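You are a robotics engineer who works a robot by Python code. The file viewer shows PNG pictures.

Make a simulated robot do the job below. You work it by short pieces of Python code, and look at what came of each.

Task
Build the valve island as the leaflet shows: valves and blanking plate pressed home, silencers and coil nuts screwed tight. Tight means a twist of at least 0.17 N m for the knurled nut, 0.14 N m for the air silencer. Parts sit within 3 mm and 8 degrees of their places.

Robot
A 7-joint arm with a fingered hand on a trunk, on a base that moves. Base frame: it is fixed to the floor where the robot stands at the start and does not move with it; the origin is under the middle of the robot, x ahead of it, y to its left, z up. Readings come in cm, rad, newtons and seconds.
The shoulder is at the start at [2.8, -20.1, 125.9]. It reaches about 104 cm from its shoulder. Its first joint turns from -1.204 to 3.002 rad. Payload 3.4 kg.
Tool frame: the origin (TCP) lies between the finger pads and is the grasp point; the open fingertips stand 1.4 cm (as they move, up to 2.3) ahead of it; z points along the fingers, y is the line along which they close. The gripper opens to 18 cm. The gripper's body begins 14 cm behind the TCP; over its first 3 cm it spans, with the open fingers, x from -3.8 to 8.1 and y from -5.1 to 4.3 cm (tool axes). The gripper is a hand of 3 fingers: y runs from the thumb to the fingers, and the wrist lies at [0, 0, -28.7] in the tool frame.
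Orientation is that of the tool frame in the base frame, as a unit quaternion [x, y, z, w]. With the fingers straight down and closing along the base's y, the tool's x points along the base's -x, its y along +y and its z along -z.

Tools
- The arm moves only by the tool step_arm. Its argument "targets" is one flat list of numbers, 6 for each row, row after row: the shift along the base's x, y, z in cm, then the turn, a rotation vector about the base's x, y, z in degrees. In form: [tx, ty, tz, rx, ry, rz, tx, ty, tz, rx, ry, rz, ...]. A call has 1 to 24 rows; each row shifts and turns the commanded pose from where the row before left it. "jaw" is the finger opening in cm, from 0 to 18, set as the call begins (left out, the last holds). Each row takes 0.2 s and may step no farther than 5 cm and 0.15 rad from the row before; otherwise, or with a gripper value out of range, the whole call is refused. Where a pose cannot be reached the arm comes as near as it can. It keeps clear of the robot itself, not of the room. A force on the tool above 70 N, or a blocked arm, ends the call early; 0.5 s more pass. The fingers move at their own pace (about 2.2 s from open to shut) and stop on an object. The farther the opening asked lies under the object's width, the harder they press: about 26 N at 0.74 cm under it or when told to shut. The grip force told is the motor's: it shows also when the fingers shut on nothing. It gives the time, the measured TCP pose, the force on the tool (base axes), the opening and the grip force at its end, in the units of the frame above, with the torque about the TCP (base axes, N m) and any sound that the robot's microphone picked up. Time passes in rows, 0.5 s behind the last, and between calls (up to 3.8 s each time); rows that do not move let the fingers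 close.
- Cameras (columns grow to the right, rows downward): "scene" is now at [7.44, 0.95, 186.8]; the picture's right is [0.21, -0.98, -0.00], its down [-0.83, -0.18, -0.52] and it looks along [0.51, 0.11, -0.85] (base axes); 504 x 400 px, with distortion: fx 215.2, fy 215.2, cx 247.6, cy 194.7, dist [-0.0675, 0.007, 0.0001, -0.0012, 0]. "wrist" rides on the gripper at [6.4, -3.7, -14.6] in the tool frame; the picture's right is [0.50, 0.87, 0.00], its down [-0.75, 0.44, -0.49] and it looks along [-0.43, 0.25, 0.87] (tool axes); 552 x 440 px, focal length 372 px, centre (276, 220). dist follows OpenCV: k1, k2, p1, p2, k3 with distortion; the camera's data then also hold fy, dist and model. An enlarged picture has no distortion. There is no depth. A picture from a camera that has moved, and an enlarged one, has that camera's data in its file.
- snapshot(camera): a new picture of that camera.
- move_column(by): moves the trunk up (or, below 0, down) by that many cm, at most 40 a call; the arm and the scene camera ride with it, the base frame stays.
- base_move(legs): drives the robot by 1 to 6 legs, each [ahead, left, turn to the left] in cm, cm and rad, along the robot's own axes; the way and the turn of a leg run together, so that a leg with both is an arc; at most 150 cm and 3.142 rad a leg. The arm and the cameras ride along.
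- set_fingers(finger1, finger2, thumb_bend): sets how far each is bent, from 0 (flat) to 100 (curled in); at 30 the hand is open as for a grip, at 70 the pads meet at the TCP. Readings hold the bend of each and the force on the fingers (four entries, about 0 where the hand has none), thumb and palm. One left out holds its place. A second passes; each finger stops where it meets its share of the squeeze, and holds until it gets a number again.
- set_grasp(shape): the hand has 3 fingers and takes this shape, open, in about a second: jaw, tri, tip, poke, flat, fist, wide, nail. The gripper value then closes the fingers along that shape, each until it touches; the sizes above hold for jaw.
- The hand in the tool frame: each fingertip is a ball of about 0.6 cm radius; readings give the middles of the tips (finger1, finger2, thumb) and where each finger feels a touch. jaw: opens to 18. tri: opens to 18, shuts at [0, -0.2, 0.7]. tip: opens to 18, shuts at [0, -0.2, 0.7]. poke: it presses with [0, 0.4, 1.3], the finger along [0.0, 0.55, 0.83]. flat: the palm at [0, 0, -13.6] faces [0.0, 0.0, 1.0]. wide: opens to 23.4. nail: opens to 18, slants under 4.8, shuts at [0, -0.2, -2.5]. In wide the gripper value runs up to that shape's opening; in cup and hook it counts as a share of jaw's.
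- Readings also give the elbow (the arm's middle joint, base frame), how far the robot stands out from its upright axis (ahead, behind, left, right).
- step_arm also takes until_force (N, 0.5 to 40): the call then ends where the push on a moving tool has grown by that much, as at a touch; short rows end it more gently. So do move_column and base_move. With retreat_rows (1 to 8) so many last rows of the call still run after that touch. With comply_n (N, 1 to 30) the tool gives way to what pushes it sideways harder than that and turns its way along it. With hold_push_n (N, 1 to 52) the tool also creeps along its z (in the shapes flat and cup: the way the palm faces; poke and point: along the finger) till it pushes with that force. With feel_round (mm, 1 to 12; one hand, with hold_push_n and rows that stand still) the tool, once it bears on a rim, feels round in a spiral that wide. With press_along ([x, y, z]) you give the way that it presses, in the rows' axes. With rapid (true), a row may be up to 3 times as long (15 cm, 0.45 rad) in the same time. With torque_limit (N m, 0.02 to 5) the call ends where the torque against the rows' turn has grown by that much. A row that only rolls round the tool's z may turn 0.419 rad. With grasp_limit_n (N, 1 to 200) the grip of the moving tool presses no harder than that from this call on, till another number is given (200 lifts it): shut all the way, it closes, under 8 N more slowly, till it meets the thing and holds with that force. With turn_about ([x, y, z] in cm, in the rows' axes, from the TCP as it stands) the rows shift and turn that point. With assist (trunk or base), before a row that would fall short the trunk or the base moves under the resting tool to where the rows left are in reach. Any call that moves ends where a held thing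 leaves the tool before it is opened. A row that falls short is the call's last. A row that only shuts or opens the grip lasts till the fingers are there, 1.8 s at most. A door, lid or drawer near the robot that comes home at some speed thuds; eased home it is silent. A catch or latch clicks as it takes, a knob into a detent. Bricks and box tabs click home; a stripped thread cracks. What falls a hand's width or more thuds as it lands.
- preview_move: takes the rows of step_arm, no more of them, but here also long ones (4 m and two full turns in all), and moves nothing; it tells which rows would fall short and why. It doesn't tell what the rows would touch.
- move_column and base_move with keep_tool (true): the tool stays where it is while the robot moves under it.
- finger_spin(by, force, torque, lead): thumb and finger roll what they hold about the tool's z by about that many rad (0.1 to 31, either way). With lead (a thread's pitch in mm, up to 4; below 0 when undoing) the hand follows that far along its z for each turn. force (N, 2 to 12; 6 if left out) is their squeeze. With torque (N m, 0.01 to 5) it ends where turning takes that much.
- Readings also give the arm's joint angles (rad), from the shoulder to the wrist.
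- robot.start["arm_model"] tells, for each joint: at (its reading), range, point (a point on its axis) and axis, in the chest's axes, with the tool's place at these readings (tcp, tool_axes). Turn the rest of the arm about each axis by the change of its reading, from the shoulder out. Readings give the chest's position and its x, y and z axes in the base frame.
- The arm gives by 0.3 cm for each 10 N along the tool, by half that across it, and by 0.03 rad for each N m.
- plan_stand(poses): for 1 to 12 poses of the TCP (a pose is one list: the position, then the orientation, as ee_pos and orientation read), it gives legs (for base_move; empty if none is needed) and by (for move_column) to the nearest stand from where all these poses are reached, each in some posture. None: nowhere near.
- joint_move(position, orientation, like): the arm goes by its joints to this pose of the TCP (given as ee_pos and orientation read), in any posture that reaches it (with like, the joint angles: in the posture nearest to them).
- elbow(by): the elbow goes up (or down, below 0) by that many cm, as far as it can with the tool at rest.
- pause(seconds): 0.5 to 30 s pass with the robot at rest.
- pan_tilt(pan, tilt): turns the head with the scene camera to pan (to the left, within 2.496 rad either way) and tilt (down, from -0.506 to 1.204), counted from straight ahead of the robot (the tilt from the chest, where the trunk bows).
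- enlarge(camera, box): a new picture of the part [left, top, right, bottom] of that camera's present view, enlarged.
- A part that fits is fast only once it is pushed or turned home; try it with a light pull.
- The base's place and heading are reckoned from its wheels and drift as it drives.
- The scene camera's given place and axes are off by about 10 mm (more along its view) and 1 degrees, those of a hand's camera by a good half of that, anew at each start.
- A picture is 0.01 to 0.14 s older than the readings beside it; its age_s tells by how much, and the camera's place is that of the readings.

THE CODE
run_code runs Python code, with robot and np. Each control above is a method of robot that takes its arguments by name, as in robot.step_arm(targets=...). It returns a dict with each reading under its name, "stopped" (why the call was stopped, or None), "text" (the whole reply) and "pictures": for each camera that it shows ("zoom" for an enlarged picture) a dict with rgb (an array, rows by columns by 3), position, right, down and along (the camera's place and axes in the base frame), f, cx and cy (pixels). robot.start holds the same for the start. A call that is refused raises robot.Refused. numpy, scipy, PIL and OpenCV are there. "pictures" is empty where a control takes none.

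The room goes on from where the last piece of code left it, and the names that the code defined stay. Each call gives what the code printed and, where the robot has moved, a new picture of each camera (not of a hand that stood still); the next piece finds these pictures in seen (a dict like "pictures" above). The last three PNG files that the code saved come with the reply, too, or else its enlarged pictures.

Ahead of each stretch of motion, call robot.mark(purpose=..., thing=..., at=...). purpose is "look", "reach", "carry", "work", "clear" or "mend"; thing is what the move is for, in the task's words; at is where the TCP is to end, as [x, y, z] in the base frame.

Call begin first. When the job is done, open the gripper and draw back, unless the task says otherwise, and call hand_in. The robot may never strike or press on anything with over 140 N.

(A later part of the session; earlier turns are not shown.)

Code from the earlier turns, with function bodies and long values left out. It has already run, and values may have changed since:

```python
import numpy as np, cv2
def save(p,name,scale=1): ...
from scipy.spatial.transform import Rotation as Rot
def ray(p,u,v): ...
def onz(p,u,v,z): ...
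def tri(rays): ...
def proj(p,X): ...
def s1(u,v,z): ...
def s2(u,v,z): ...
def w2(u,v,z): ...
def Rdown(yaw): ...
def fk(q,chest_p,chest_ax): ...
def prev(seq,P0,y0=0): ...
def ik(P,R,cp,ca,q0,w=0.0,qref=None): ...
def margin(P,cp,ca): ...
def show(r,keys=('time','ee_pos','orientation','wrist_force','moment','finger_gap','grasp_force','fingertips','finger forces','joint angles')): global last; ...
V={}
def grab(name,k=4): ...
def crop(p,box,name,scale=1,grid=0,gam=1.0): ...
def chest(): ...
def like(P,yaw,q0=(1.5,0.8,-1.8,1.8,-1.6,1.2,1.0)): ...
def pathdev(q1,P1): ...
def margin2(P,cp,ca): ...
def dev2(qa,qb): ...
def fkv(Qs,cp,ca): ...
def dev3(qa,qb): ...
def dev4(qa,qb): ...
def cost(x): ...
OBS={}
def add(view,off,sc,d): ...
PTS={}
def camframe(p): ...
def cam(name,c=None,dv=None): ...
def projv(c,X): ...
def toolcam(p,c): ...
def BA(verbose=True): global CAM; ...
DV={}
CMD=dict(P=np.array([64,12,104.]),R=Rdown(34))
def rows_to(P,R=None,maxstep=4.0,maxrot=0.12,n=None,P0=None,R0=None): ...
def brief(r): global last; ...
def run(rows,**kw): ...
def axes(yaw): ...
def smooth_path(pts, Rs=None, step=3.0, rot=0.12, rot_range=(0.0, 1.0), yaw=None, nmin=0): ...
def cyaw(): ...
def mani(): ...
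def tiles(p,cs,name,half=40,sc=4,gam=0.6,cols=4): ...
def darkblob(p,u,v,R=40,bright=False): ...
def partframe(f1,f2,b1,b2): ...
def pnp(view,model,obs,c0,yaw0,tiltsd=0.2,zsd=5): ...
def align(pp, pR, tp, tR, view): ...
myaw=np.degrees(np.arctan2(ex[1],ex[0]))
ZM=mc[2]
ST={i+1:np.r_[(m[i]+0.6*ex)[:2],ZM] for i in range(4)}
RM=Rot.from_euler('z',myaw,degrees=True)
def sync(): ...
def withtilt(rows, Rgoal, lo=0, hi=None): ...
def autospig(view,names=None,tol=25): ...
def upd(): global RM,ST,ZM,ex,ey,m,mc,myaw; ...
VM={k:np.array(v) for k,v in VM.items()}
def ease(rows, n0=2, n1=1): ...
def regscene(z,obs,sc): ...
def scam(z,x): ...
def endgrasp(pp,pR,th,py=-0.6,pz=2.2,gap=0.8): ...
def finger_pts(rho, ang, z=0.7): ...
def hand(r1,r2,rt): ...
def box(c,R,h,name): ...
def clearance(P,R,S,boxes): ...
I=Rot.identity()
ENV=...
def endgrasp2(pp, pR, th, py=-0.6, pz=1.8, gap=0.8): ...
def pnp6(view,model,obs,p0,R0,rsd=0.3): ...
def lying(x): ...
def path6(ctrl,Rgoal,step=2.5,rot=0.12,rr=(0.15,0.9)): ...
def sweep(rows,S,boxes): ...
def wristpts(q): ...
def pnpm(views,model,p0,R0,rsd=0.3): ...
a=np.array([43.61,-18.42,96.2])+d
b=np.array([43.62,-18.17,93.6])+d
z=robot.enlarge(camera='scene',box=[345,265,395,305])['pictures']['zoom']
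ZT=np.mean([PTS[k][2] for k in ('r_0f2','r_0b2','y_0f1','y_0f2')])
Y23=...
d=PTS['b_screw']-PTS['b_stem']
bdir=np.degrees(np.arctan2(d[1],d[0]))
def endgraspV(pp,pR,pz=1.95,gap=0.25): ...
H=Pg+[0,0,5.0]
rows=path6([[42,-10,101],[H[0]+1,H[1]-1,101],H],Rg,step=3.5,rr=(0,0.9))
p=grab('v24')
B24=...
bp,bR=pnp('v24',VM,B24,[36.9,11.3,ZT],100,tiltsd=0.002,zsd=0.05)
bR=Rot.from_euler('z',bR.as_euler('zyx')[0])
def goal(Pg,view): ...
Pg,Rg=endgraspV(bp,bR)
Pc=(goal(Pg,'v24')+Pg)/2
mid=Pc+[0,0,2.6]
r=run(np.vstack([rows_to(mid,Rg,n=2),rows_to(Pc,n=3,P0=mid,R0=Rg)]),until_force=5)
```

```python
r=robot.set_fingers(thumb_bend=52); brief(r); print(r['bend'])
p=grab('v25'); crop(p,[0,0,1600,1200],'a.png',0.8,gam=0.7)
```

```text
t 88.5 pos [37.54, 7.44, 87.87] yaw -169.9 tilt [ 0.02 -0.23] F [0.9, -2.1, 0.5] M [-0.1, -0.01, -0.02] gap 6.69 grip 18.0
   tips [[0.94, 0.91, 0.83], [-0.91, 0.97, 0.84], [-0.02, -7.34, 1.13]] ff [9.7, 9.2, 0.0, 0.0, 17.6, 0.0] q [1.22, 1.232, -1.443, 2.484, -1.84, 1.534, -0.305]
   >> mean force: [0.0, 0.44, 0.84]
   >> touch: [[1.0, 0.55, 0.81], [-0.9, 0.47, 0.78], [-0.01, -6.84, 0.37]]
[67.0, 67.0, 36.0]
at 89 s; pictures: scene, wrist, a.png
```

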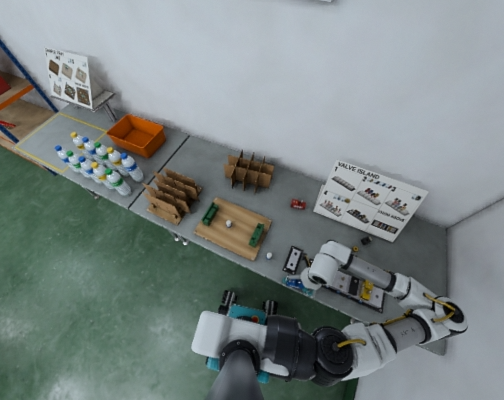

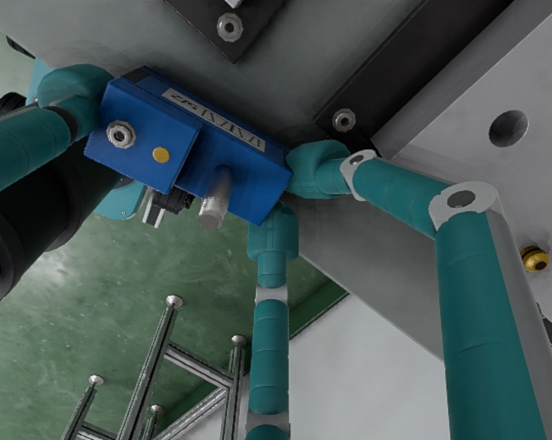

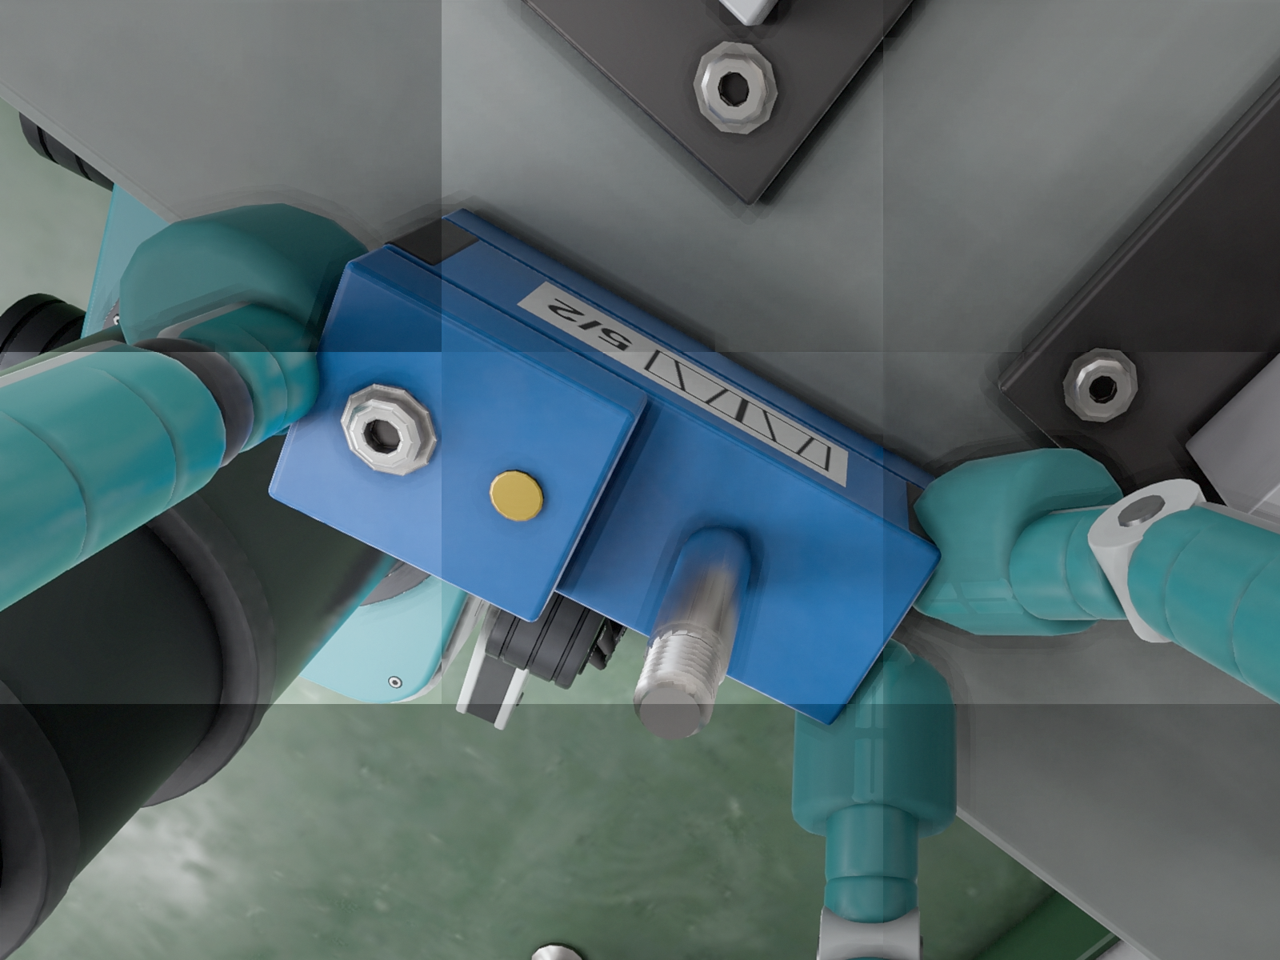

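```python
B25={k:(u/0.8,v/0.8) for k,(u,v) in {'b1':(347,264),'b2':(268,494),'m1':(637,404),'m2':(535,622),'f1':(942,554),'f2':(830,726),'screw':(382,436),'btn':(516,496),'stem':(670,710)}.items()}
bp,bR=pnp6('v25',VM,B25,bp,bR)
Pn,Rn=align(bp,bR,ST[2]+[0,0,2.2],RM,'v25'); print(Pn)
Rn=Rdown(90+myaw+ (np.degrees((Rn*Rdown(90+myaw).inv()).as_rotvec()[2])))
rows=ease(path6([[38.3,7.2,97],[42,3,98],[Pn[0],Pn[1]+1,97],Pn],Rn,step=2.8,rot=0.14,rr=(0.2,0.92)),2,2); print(len(rows))
Rt=Rot.from_quat(V['v25']['Q']); held=[(Rt.inv().apply(bp+bR.apply([x,y,z])-V['v25']['P']),0.05,'valve') for x in (-3.7,0,3.7) for y in (-1.5,1.5) for z in (-.1,3.8)]
ENV2=[e for e in ENV if e[3] in('manifold','blank')]+[box([46.9,14.1,86],I,[4.6,1.6,1],'holder'),box(ST[4]+[0,0,3.5],RM,[3.7,1.5,3.5],'yellow'),box(ST[1]-[0.6,0,-0.4],RM,[2.3,.5,.45],'spig1')]
print(sweep(rows,hand(1.1,1.1,7.4)+held,ENV2))
pv=robot.preview_move(targets=[float(x) for x in rows.ravel()]); print(pv['text'])
if 'every row' in pv['text']:
    robot.mark(purpose='carry',thing='blue valve',at=list(Pn))
    r=run(rows)
    p=grab('v26'); crop(p,[0,0,2208,1500],'a.png',0.7,gam=0.7)
```

```text
pose [37.014 10.672 85.157] rot from guess [-0.035  0.437  0.144] res [ 1.1 -5.1 -0.   0.2 -3.1 11.9 -1.4  0.8  1.9 -3.8  1.1 -0.8  0.1 -0.8  0.6 -0.3  0.1 -2.1] sd [0.018 0.013 0.021] [0.183 0.221 0.117]
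[41.993 -8.071 93.177]
17
{'manifold': (1.67, 'valve', 16), 'blank': (1.69, 'f1', 16), 'holder': (4.14, 'valve', 2), 'yellow': (4.18, 'f1', 16), 'spig1': (2.97, 'valve', 15)}
every row is in reach
fingertips at the last pose, as now bent (base frame): [[40.9, -8.9, 92.6], [41.0, -7.0, 92.6], [49.2, -8.1, 92.3]]
t 92.5 pos [41.9, -8.01, 93.38] yaw 88.6 tilt [0.   0.16] F [-1.5, 0.0, -0.5] M [0.01, 0.05, -0.02] gap 6.69 grip 18.5
   tips [[1.0, 0.73, 0.72], [-0.96, 0.7, 0.75], [0.04, -7.3, 1.0]] ff [9.1, 8.8, 0.0, 0.0, 18.0, 0.0] q [1.229, 1.758, -1.337, 2.318, -1.613, 1.429, 0.785]
   >> touch: [[0.98, 0.4, 0.74], [-1.07, 0.38, 0.87], [-0.07, -7.04, 0.43]]
   >> joints allow a turn about the tool's z of: [2.094, -3.665]
at 93 s; pictures: scene, wrist, a.png
```

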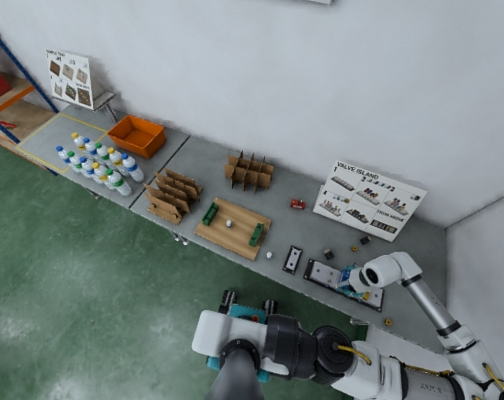

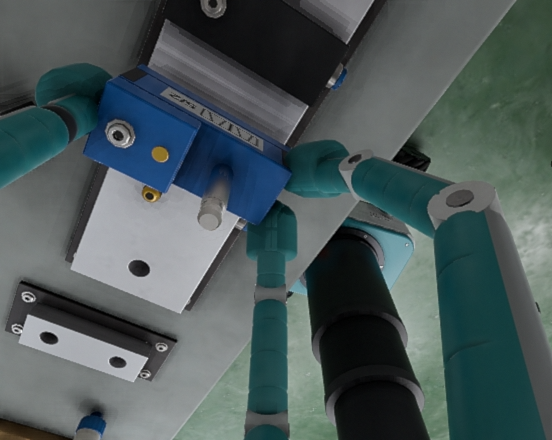

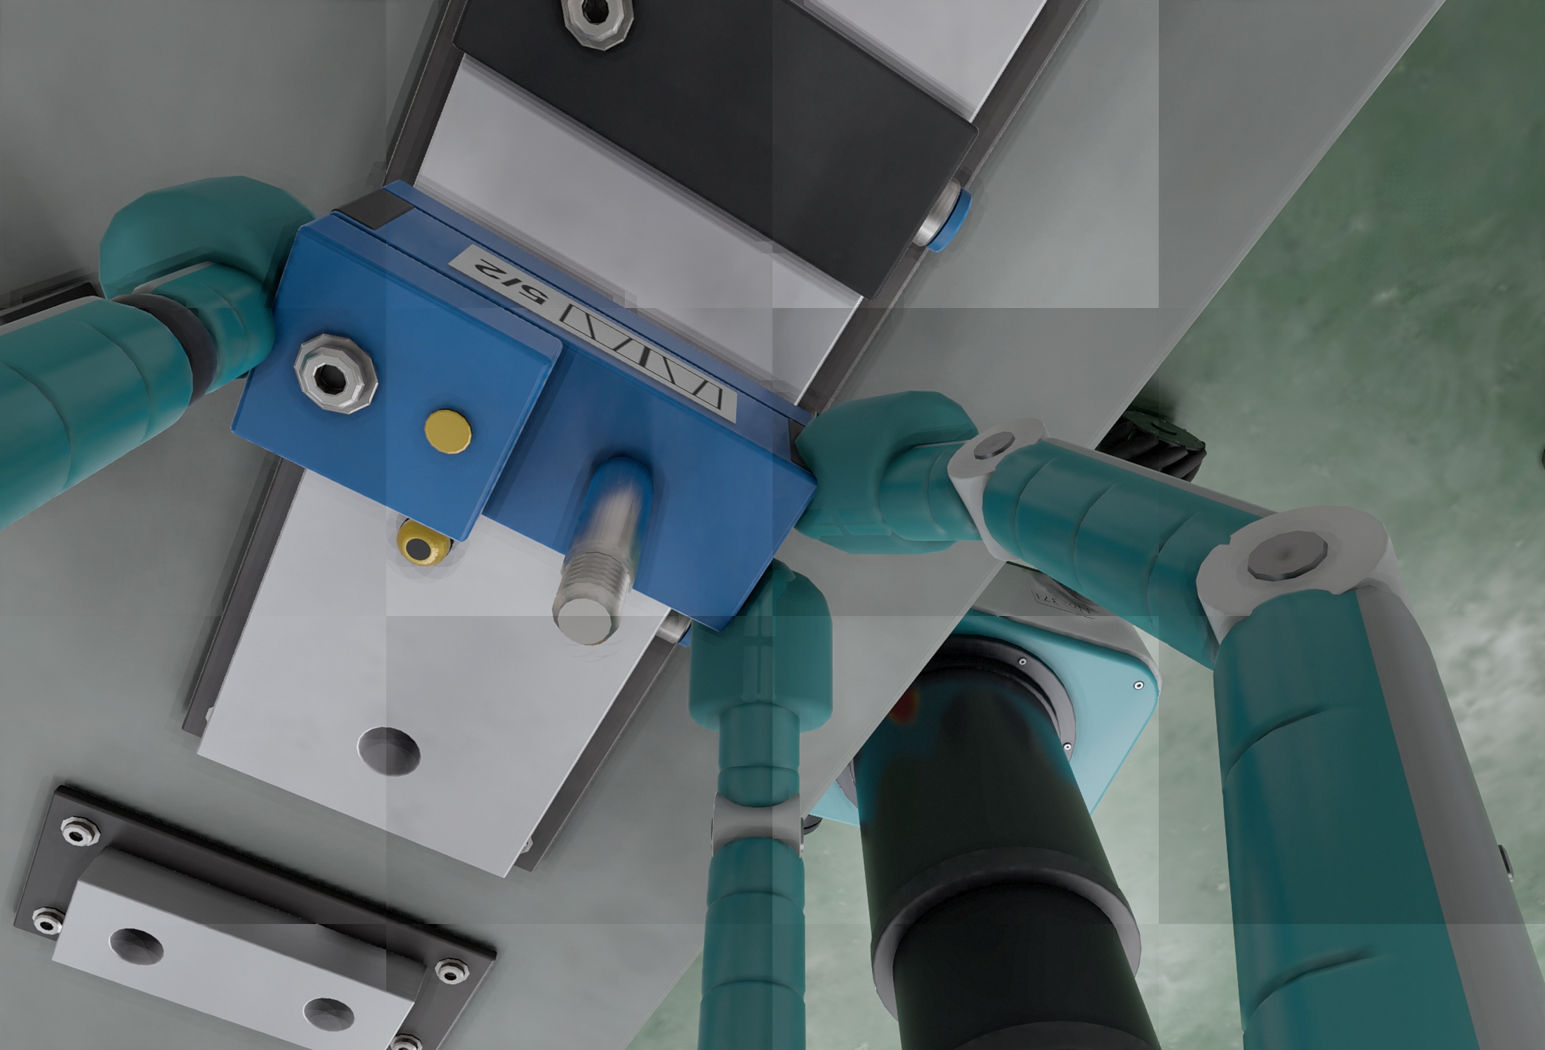

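```python
OBS['v26']={}; add('v26',(0,0),0.7,dict(cLF=(504,878),cLB=(197,753),holeL=(389,751),s1b=(418,549),h2=(136,946),h1=(329,1014),hs1=(77,833)))
print({k:np.round(np.array(v)-projv(cam('v26'),PTS[k])[0],1) for k,v in OBS['v26'].items()})
BA(False); upd(); print(DV['v26'])
B26={k:(u/0.7,v/0.7) for k,(u,v) in {'b1':(299,229),'b2':(230,429),'m2':(464,543),'f1':(818,485),'f2':(722,632),'screw':(329,378),'btn':(448,432),'stem':(584,621),'0b1':(399,179)}.items()}
bp,bR=pnp6('v26',VM,B26,ST[2]+[0,0,2.2],RM); print(ST[2])
Pn,Rn=align(bp,bR,ST[2]+[0,0,1.25],RM,'v26'); zhome=last['ee_pos'][2]+(Pn[2]-CMD['P'][2])-1.15; print(Pn,zhome)
if np.linalg.norm((Pn-CMD['P'])[:2])<0.6:
    robot.mark(purpose='carry',thing='blue valve',at=[Pn[0],Pn[1],zhome])
    r=run(np.vstack([rows_to(Pn,Rn,n=3),np.tile([0,0,-0.15,0,0,0],(9,1))]),until_force=5)
    p=grab('v27'); crop(p,[0,0,2208,1500],'a.png',0.7,gam=0.7)
```

```text
{'cLF': array([1.1, 2. ]), 'cLB': array([ 0.4, -3.4]), 'holeL': array([0.5, 1.5]), 's1b': array([-2.6,  2.5]), 'h2': array([ 1.6, -0.3]), 'h1': array([ 2.6, -1.8]), 'hs1': array([ 0.8, -0.9])}
[ 0.001 -0.    -0.    -0.006 -0.02  -0.012]
pose [45.18  -8.018 90.515] rot from guess [ 0.068 -0.983 -0.268] res [ 2.6 -3.7 -0.2  1.  -2.1 -0.2  2.4 -3.9 -2.1  0.3  2.2  2.7 -0.   1.4 -2.1  1.2 -1.2  1. ] sd [0.01  0.014 0.021] [0.177 0.142 0.116]
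[45.233 -8.083 88.554]
[42.096 -8.148 92.522] 91.57439215870396
t 95.1 pos [42.18, -8.03, 92.18] yaw 88.9 tilt [-1.22 -0.07] F [-0.7, 0.3, -0.4] M [0.01, 0.07, 0.02] gap 6.68 grip 18.2
   tips [[1.0, 0.73, 0.72], [-0.96, 0.7, 0.75], [0.04, -7.3, 1.0]] ff [9.9, 9.4, 0.0, 0.1, 17.6, 0.0] q [1.206, 1.735, -1.351, 2.295, -1.628, 1.419, 0.784]
   >> touch: [[0.96, 0.45, 0.79], [-1.04, 0.39, 0.82], [-0.08, -6.89, 0.41]]
   >> joints allow a turn about the tool's z of: [2.094, -3.665]
   >> stopped in row 10: the force on the tool changed by as much as was asked; the commanded pose now lies on the row's line, as far along as the tool got
   stopped: stopped in row 10: the force on the tool changed by as much as was asked; the commanded pose now lies on the row's line, as far along as the tool got
at 95 s; pictures: scene, wrist, a.png
```

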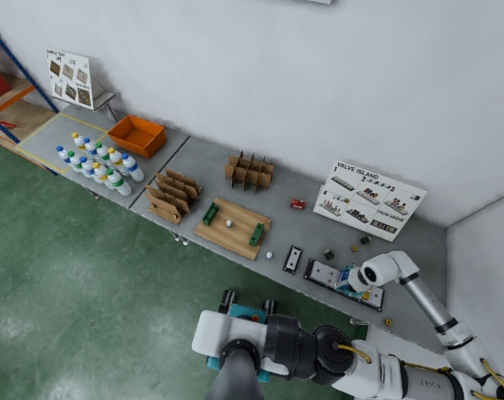

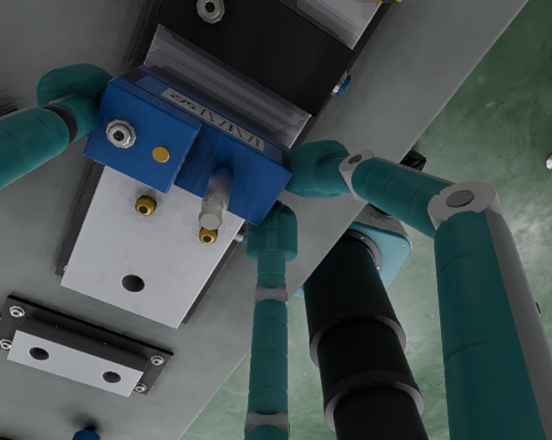

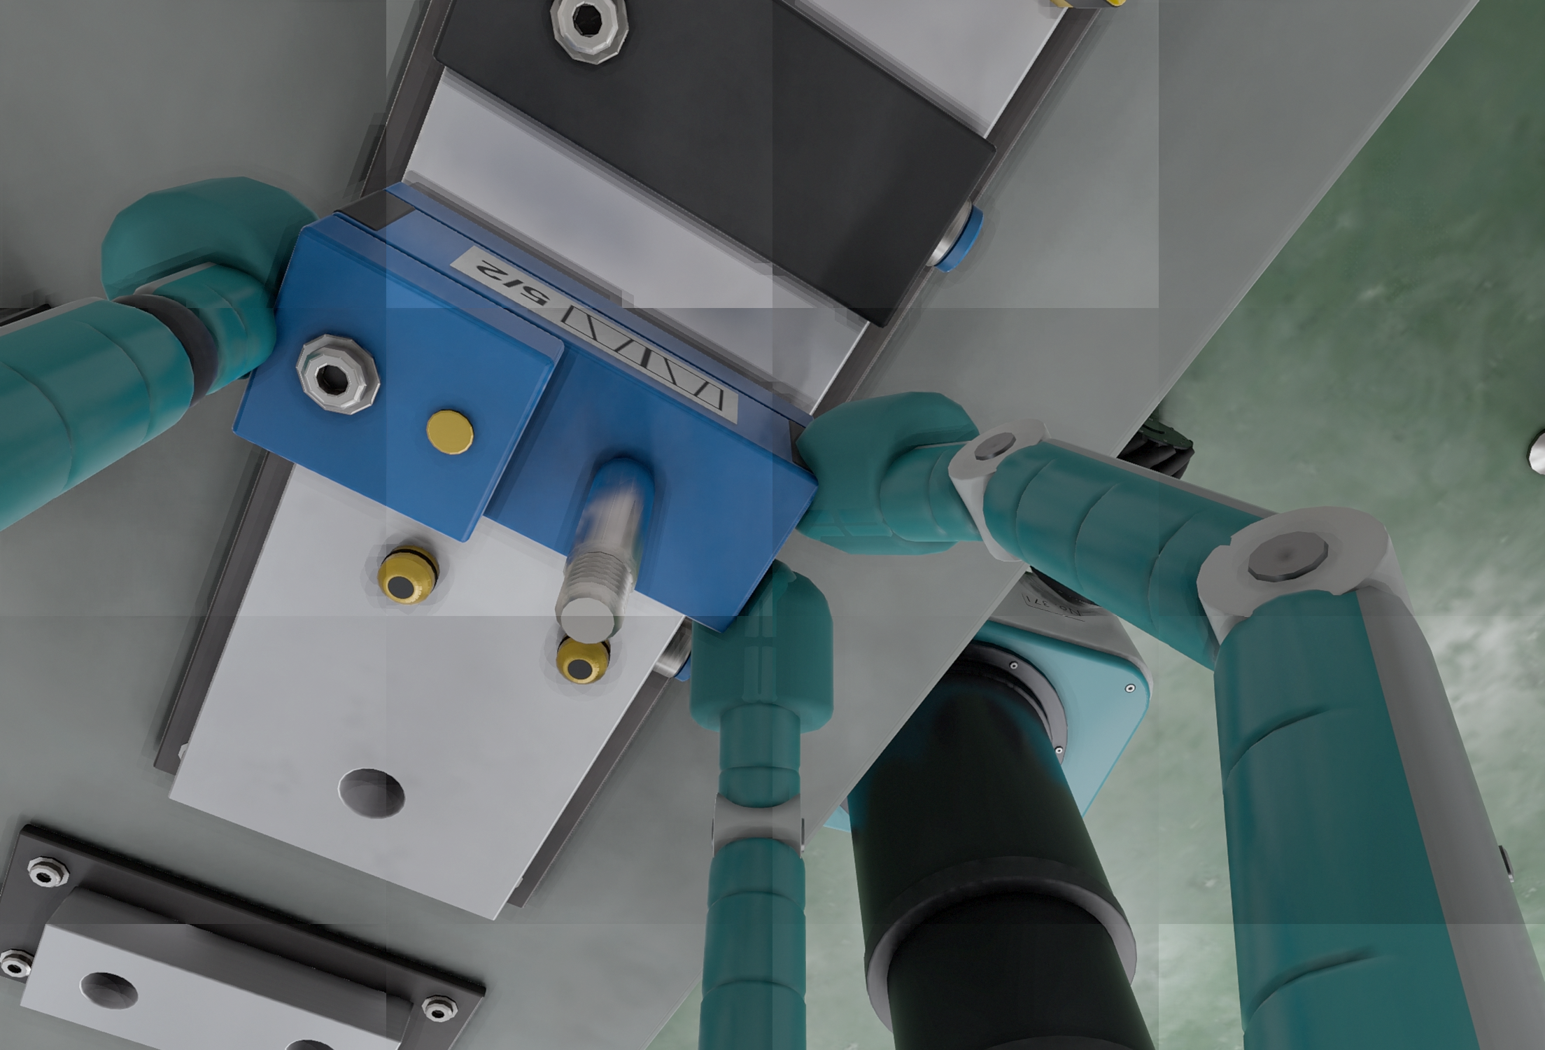

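```python
OBS['v27']=autospig('v27'); add('v27',(0,0),0.7,dict(cLF=(494,921),cLB=(168,797),holeL=(371,793),s1f=(580,669),s1b=(402,588)))
BA(False); upd()
B27={k:(u+2.5,v+0.5) for k,(u,v) in B26.items()}
bp,bR=pnp6('v27',VM,B27,ST[2]+[0,0,.7],RM); print(ST[2])
if np.linalg.norm((bp-ST[2])[:2])<0.15:
    robot.mark(purpose='work',thing='blue valve',at=[42.15,-8.05,91.5])
    r=run(np.zeros((10,6)),hold_push_n=21,press_along=[0,0,-1])
    p=grab('v28'); crop(p,[0,0,2208,1500],'a.png',0.7,gam=0.7)
```

```text
v27 {'s1f': array([-0.5, -0.5]), 's1b': array([ 0.6, -0.7])}
pose [45.257 -8.103 89.2  ] rot from guess [-0.116  0.14  -0.244] res [ 2.6 -3.8 -0.1  1.1 -2.2 -0.2  2.5 -4.  -2.2  0.3  2.2  2.7 -0.1  1.4 -2.1  1.3 -1.2  1. ] sd [0.01  0.014 0.022] [0.177 0.142 0.116]
[45.232 -8.084 88.553]
t 97.5 pos [42.07, -8.09, 91.27] yaw 88.7 tilt [-0.24 -0.08] F [-3.7, -0.5, 17.2] M [-0.02, -0.35, -0.05] gap 6.67 grip 19.7
   tips [[0.89, 0.74, 0.78], [-0.94, 0.79, 0.8], [0.04, -7.3, 1.0]] ff [10.6, 10.6, 0.1, 0.0, 18.1, 0.0] q [1.189, 1.738, -1.365, 2.297, -1.656, 1.382, 0.789]
   >> mean force: [-2.35, -0.32, 12.15]
   >> touch: [[0.99, 0.47, 0.82], [-0.97, 0.38, 0.76], [-0.02, -6.81, 0.35]]
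   >> joints allow a turn about the tool's z of: [2.094, -3.665]
   >> heard: snap
   stopped: None
at 97 s; pictures: scene, wrist, a.png
```

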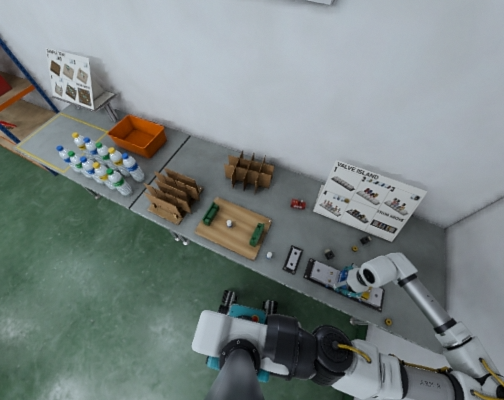

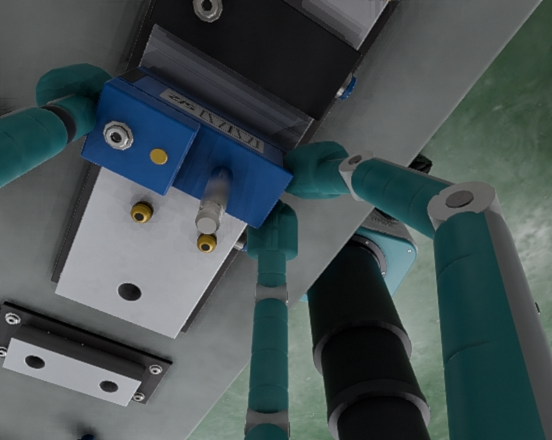

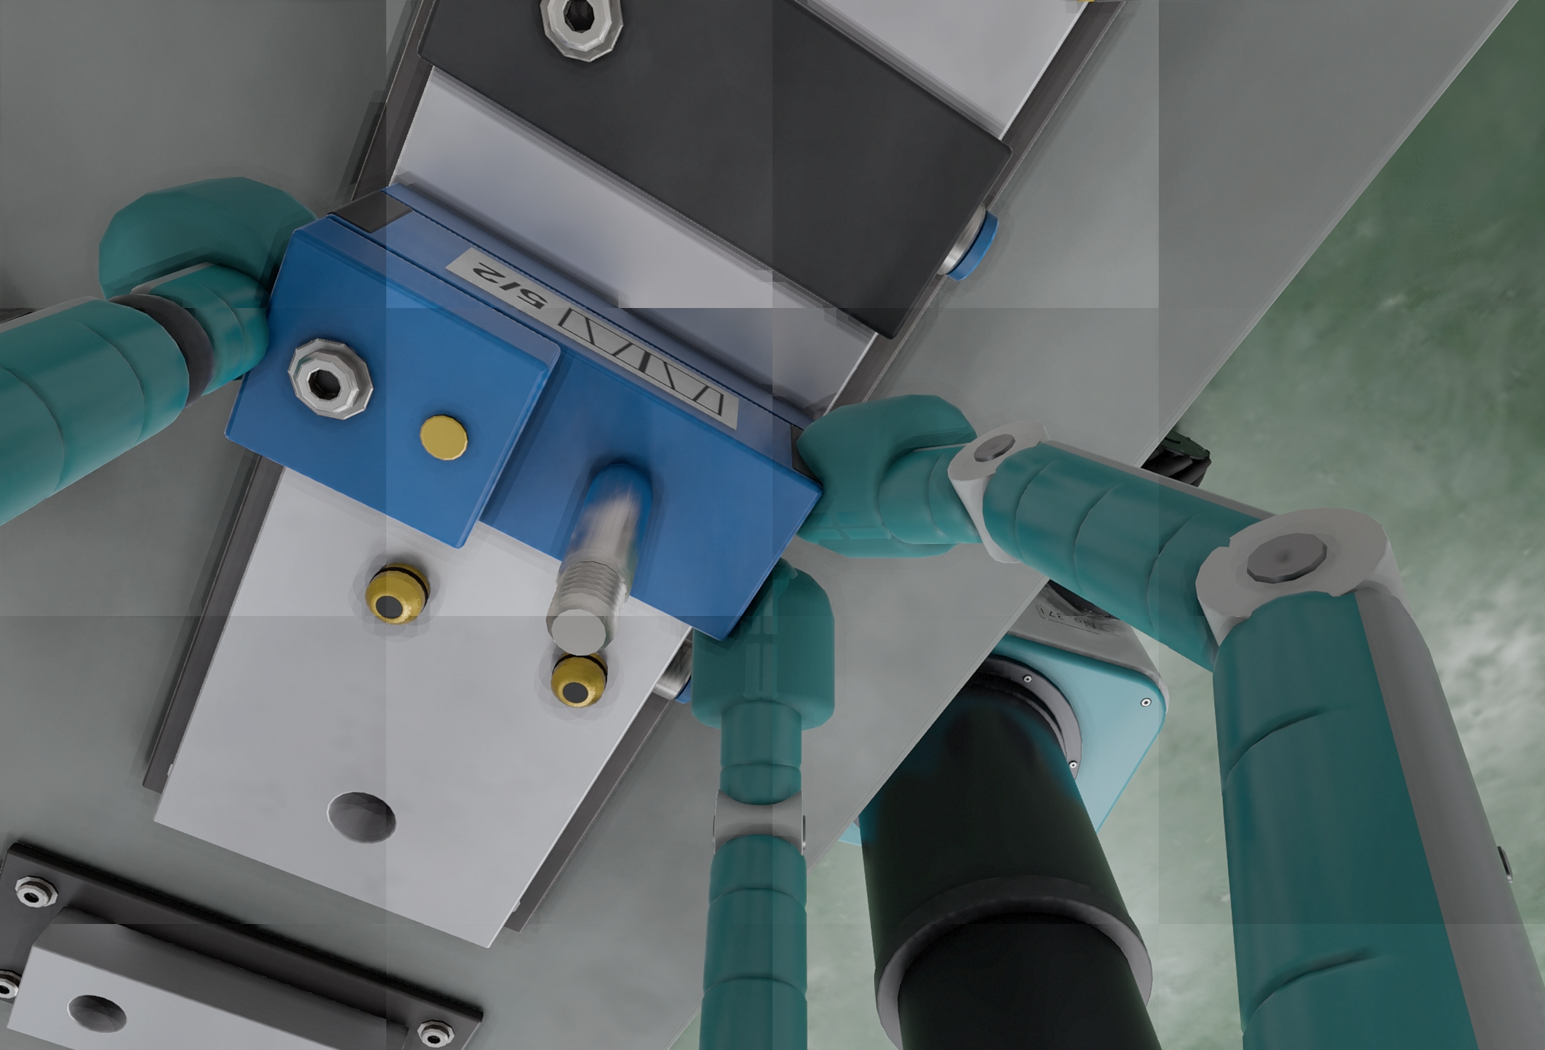

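```python
OBS['v28']={}; add('v28',(0,0),0.7,dict(cLF=(488,948),cLB=(153,821),holeL=(362,817),s1f=(576,690),s1b=(389,607)))
BA(False); upd()
B28={k:(u/0.7,v/0.7) for k,(u,v) in {'b1':(293,231),'b2':(223,435),'m2':(460,549),'f1':(823,493),'f2':(724,642),'screw':(324,383),'btn':(444,438),'stem':(578,633),'0b1':(396,184)}.items()}
pnp6('v28',VM,B28,ST[2],RM); print(ST[2])
c,A=partframe(*[PTS['r_'+k] for k in ('f1','f2','b1','b2')]); rp=np.r_[c[:2],ZT]; rR=Rot.from_matrix(A); print(rp,rR.as_euler('zyx',degrees=True))
print('leaflet corner',onz(cam('v2'),600+38/1.2,150+577/1.2,85.3))
Pg,Rg=endgraspV(rp,rR,pz=2.0); H=Pg+[0,0,4.5]
robot.mark(purpose='clear',thing='blue valve',at=[41.5,-8.1,97.5])
r=run([[0.0,0,0.4,0,0,0],[0,0,0.35,0,0,0]])
r=robot.set_fingers(thumb_bend=30); brief(r); sync()
robot.mark(purpose='reach',thing='red valve',at=list(H))
pre=np.array([[-0.5,0,0.1,0,0,0],[-0.1,0,1.5,0,0,0],[0,0,2.8,0,0,0]]); P0=CMD['P'].copy(); CMD['P']=P0+pre[:,:3].sum(0)
rows=np.vstack([pre,path6([[41.5,-8,104],[H[0]-3,H[1]-2,104],H],Rg,step=4,rr=(0.15,0.9))]); CMD['P']=P0
ENV3=[e for e in ENV2 if e[3]!='spig1']+[box(ST[2]+RM.apply([-1.2,0,3.5]),RM,[.45,.45,3.5],'bstem'),box(ST[2]+RM.apply([2.05,0,2]),RM,[1.65,1.5,2.1],'bblock')]
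print(len(rows),sweep(rows,hand(1.1,1.1,9.6),ENV3))
pv=robot.preview_move(targets=[float(x) for x in rows.ravel()]); print(pv['text'])
if 'every row' in pv['text']:
    r=run(rows)
    p=grab('v29'); crop(p,[0,0,2208,1500],'a.png',0.7,gam=0.7)
```

```text
pose [45.255 -8.031 88.657] rot from guess [-0.021 -0.016 -0.225] res [ 1.6 -3.   0.   0.9 -1.3  2.9  0.4 -4.2 -2.4  0.6  0.3  2.9 -0.2  1.8 -0.5 -0.6  1.8 -1.3] sd [0.01  0.014 0.021] [0.174 0.139 0.114]
[45.243 -8.083 88.553]
[75.593 20.875 85.055] [100.902   0.     -0.   ]
leaflet corner [75.708 12.221 85.3  ]
t 98.3 pos [42.01, -8.02, 91.36] yaw 88.7 tilt [-0.89  0.25] F [-2.7, 0.9, 2.9] M [-0.02, -0.11, 0.06] gap 6.67 grip 18.5
   tips [[0.89, 0.74, 0.78], [-0.94, 0.79, 0.8], [0.04, -7.3, 1.0]] ff [10.0, 9.9, 0.1, 0.1, 17.7, 0.0] q [1.189, 1.737, -1.358, 2.293, -1.642, 1.391, 0.784]
   >> touch: [[0.88, 0.56, 0.81], [-0.92, 0.45, 0.79], [0.05, -7.05, 0.42]]
   >> joints allow a turn about the tool's z of: [2.094, -3.665]
t 99.7 pos [41.98, -8.03, 91.34] yaw 88.7 tilt [-1.13  0.17] F [-2.9, 0.7, 1.4] M [0.0, -0.01, -0.02] gap 8.31 grip 0.9
   tips [[0.91, 0.89, 1.01], [-1.03, 0.92, 0.92], [-0.02, -8.76, 1.02]] ff [1.5, 1.1, 0.0, 0.0, 0.0, 0.1] q [1.187, 1.733, -1.36, 2.29, -1.642, 1.393, 0.784]
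   >> mean force: [-4.64, 0.29, 0.87]
   >> touch: [[0.86, 0.42, 0.88], [-1.01, 0.44, 0.89], -]
21 {'manifold': (5.41, 'f1', 2), 'blank': (4.03, 'f1', 2), 'holder': (15.54, 'f2', 11), 'yellow': (5.03, 'f1', 2), 'bstem': (1.77, 'f1', 3), 'bblock': (2.37, 'th', 2)}
every row is in reach
fingertips at the last pose, as now bent (base frame): [[77.4, 16.2, 91.2], [75.6, 15.9, 91.3], [74.7, 25.6, 91.2]]
t 101.1 pos [41.59, -8.09, 94.72] yaw 88.7 tilt [-0.97  0.17] F [-0.2, 0.5, 0.8] M [0.04, -0.02, 0.01] gap 8.58 grip 0.0
   tips [[0.89, 0.51, 0.67], [-0.87, 0.51, 0.67], [-0.01, -9.49, 0.71]] ff [0.0, 0.0, 0.1, 0.0, 0.1, 0.1] q [1.197, 1.761, -1.267, 2.314, -1.571, 1.464, 0.778]
   >> joints allow a turn about the tool's z of: [2.094, -3.665]
   >> stopped in row 5: the held thing left the tool; the commanded pose is now the measured one
   stopped: stopped in row 5: the held thing left the tool; the commanded pose is now the measured one
at 101 s; pictures: scene, wrist, a.png
```

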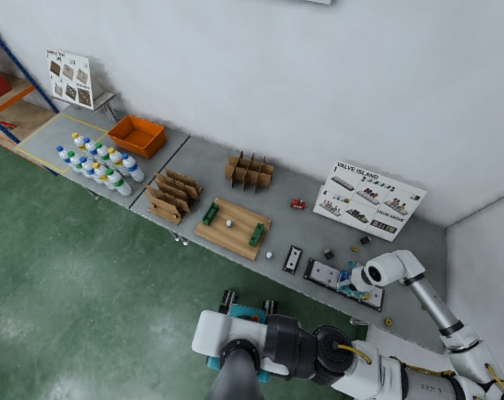

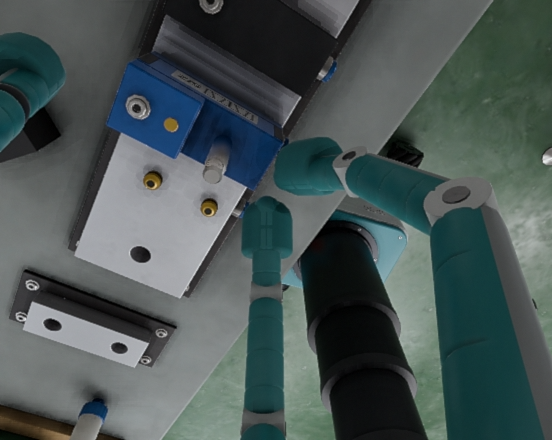

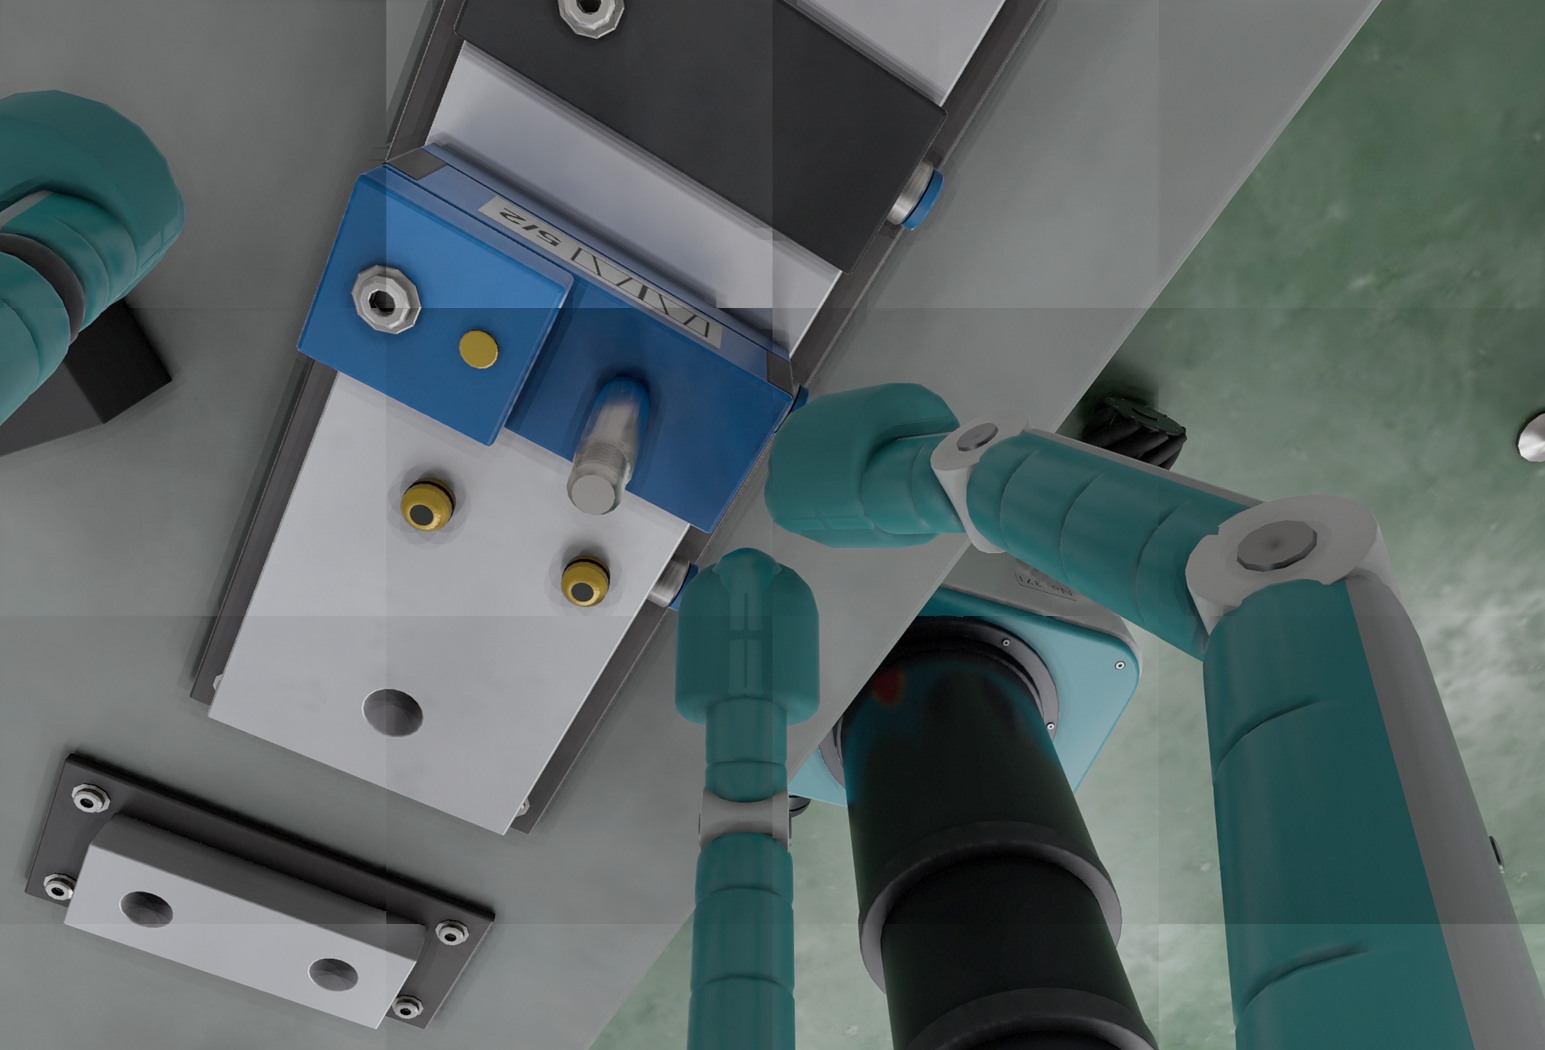

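```python
sync()
rows=path6([[41.5,-8,104],[H[0]-3,H[1]-2,104],H],Rg,step=4,rr=(0.15,0.9))
print(len(rows),sweep(rows,hand(1.1,1.1,9.6),ENV3))
r=run(rows)
p=grab('v30'); crop(p,[0,0,2208,1500],'a.png',0.7,gam=0.7)
```

```text
18 {'manifold': (9.88, 'f1', 2), 'blank': (10.1, 'f1', 2), 'holder': (15.46, 'f2', 8), 'yellow': (10.5, 'f1', 2), 'bstem': (4.2, 'f1', 2), 'bblock': (5.99, 'f1', 2)}
t 105.3 pos [76.34, 17.11, 92.26] yaw -169.2 tilt [-0.35  0.08] F [-0.4, 0.3, 0.2] M [0.01, -0.01, -0.01] gap 8.72 grip 0.0
   tips [[0.96, 0.67, 0.69], [-0.92, 0.5, 0.69], [0.0, -9.63, 0.64]] ff [0.0, 0.0, 0.1, 0.0, 0.0, 0.1] q [1.401, 0.592, -1.293, 1.129, -1.792, 1.648, -1.061]
   >> joints allow a turn about the tool's z of: [4.189, -1.92]
at 105 s; pictures: scene, wrist, a.png
```

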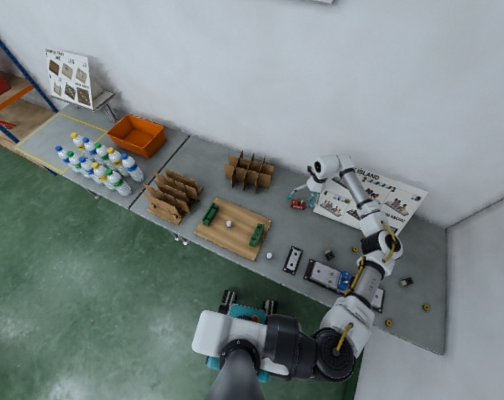

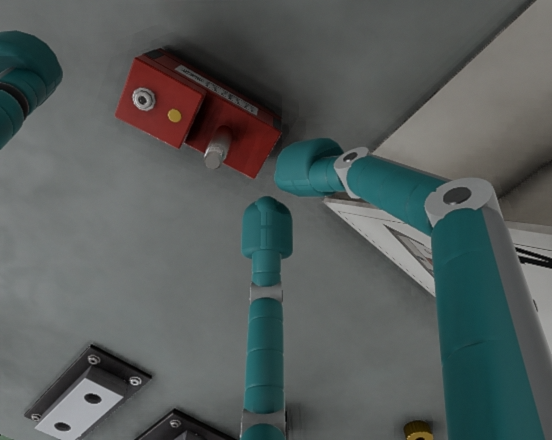

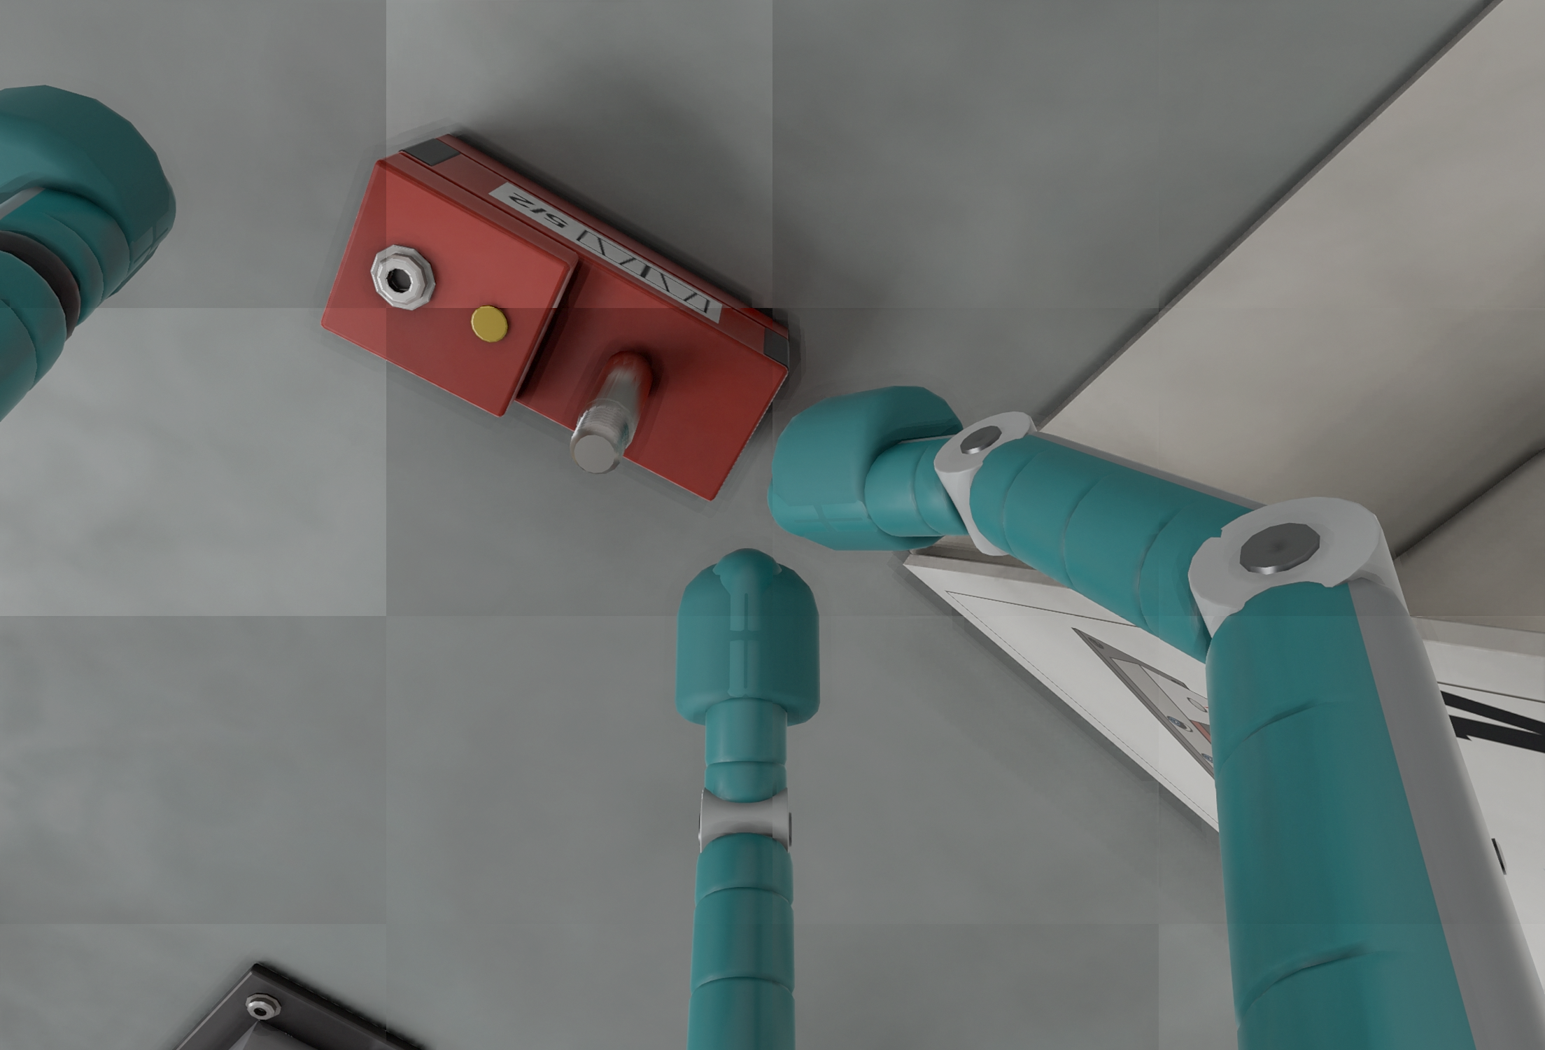

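```python
R30={k:(u/0.7,v/0.7) for k,(u,v) in {'b1':(377,162),'b2':(320,324),'m2':(502,418),'f1':(788,370),'f2':(712,502),'screw':(399,280),'btn':(490,324),'stem':(594,454)}.items()}
rp2,rR2=pnp('v30',VM,R30,rp,101,tiltsd=0.002,zsd=0.1); rR2=Rot.from_euler('z',rR2.as_euler('zyx')[0])
Pg,Rg=endgraspV(rp2,rR2,pz=2.0); Pc=goal(Pg,'v30'); print(Pg,Pc)
robot.mark(purpose='reach',thing='red valve',at=list(Pg))
mid=Pc+[0,0,2.6]
r=run(np.vstack([rows_to(mid,Rg,n=2),rows_to(Pc,n=3,P0=mid,R0=Rg)]),until_force=5)
if not r['stopped']:
    r=robot.set_fingers(thumb_bend=52); brief(r); print(r['bend'])
p=grab('v31'); crop(p,[0,0,1600,1200],'a.png',0.8,gam=0.7)
```

```text
pose [75.571 20.896 84.921] tilt about x,y [ 0.011 -0.054] yaw 101.30 res [ 0.5 -3.7  0.2  2.4 -1.   0.7  0.4  0.2 -0.6  0.1  0.4  1.4 -0.3  1.   0.3 -1.3] sd [0.016 0.009 0.034] [0.103 0.106 0.129]
[76.344 17.022 87.671] [76.344 16.909 87.716]
t 107.6 pos [76.32, 17.04, 87.51] yaw -168.6 tilt [-0.26  0.32] F [0.8, 0.1, 0.9] M [0.01, 0.01, 0.03] gap 8.72 grip 0.1
   tips [[0.96, 0.67, 0.69], [-0.92, 0.5, 0.69], [0.0, -9.63, 0.64]] ff [0.0, 0.1, 0.0, 0.0, 0.1, 0.1] q [1.34, 0.585, -1.309, 1.107, -1.815, 1.573, -1.082]
   >> joints allow a turn about the tool's z of: [4.189, -1.92]
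t 108.9 pos [76.31, 16.99, 87.52] yaw -168.6 tilt [-0.15  0.33] F [-0.3, 0.4, 0.9] M [-0.08, -0.02, -0.01] gap 6.67 grip 18.3
   tips [[1.01, 0.86, 0.8], [-1.02, 0.95, 0.79], [-0.03, -7.32, 1.04]] ff [9.3, 9.2, 0.0, 0.0, 18.1, 0.0] q [1.34, 0.585, -1.311, 1.107, -1.817, 1.573, -1.082]
   >> mean force: [-0.24, 0.42, 0.62]
   >> touch: [[1.07, 0.47, 0.85], [-0.99, 0.52, 0.8], [-0.03, -6.91, 0.32]]
[67.0, 67.0, 36.0]
at 109 s; pictures: scene, wrist, a.png
```

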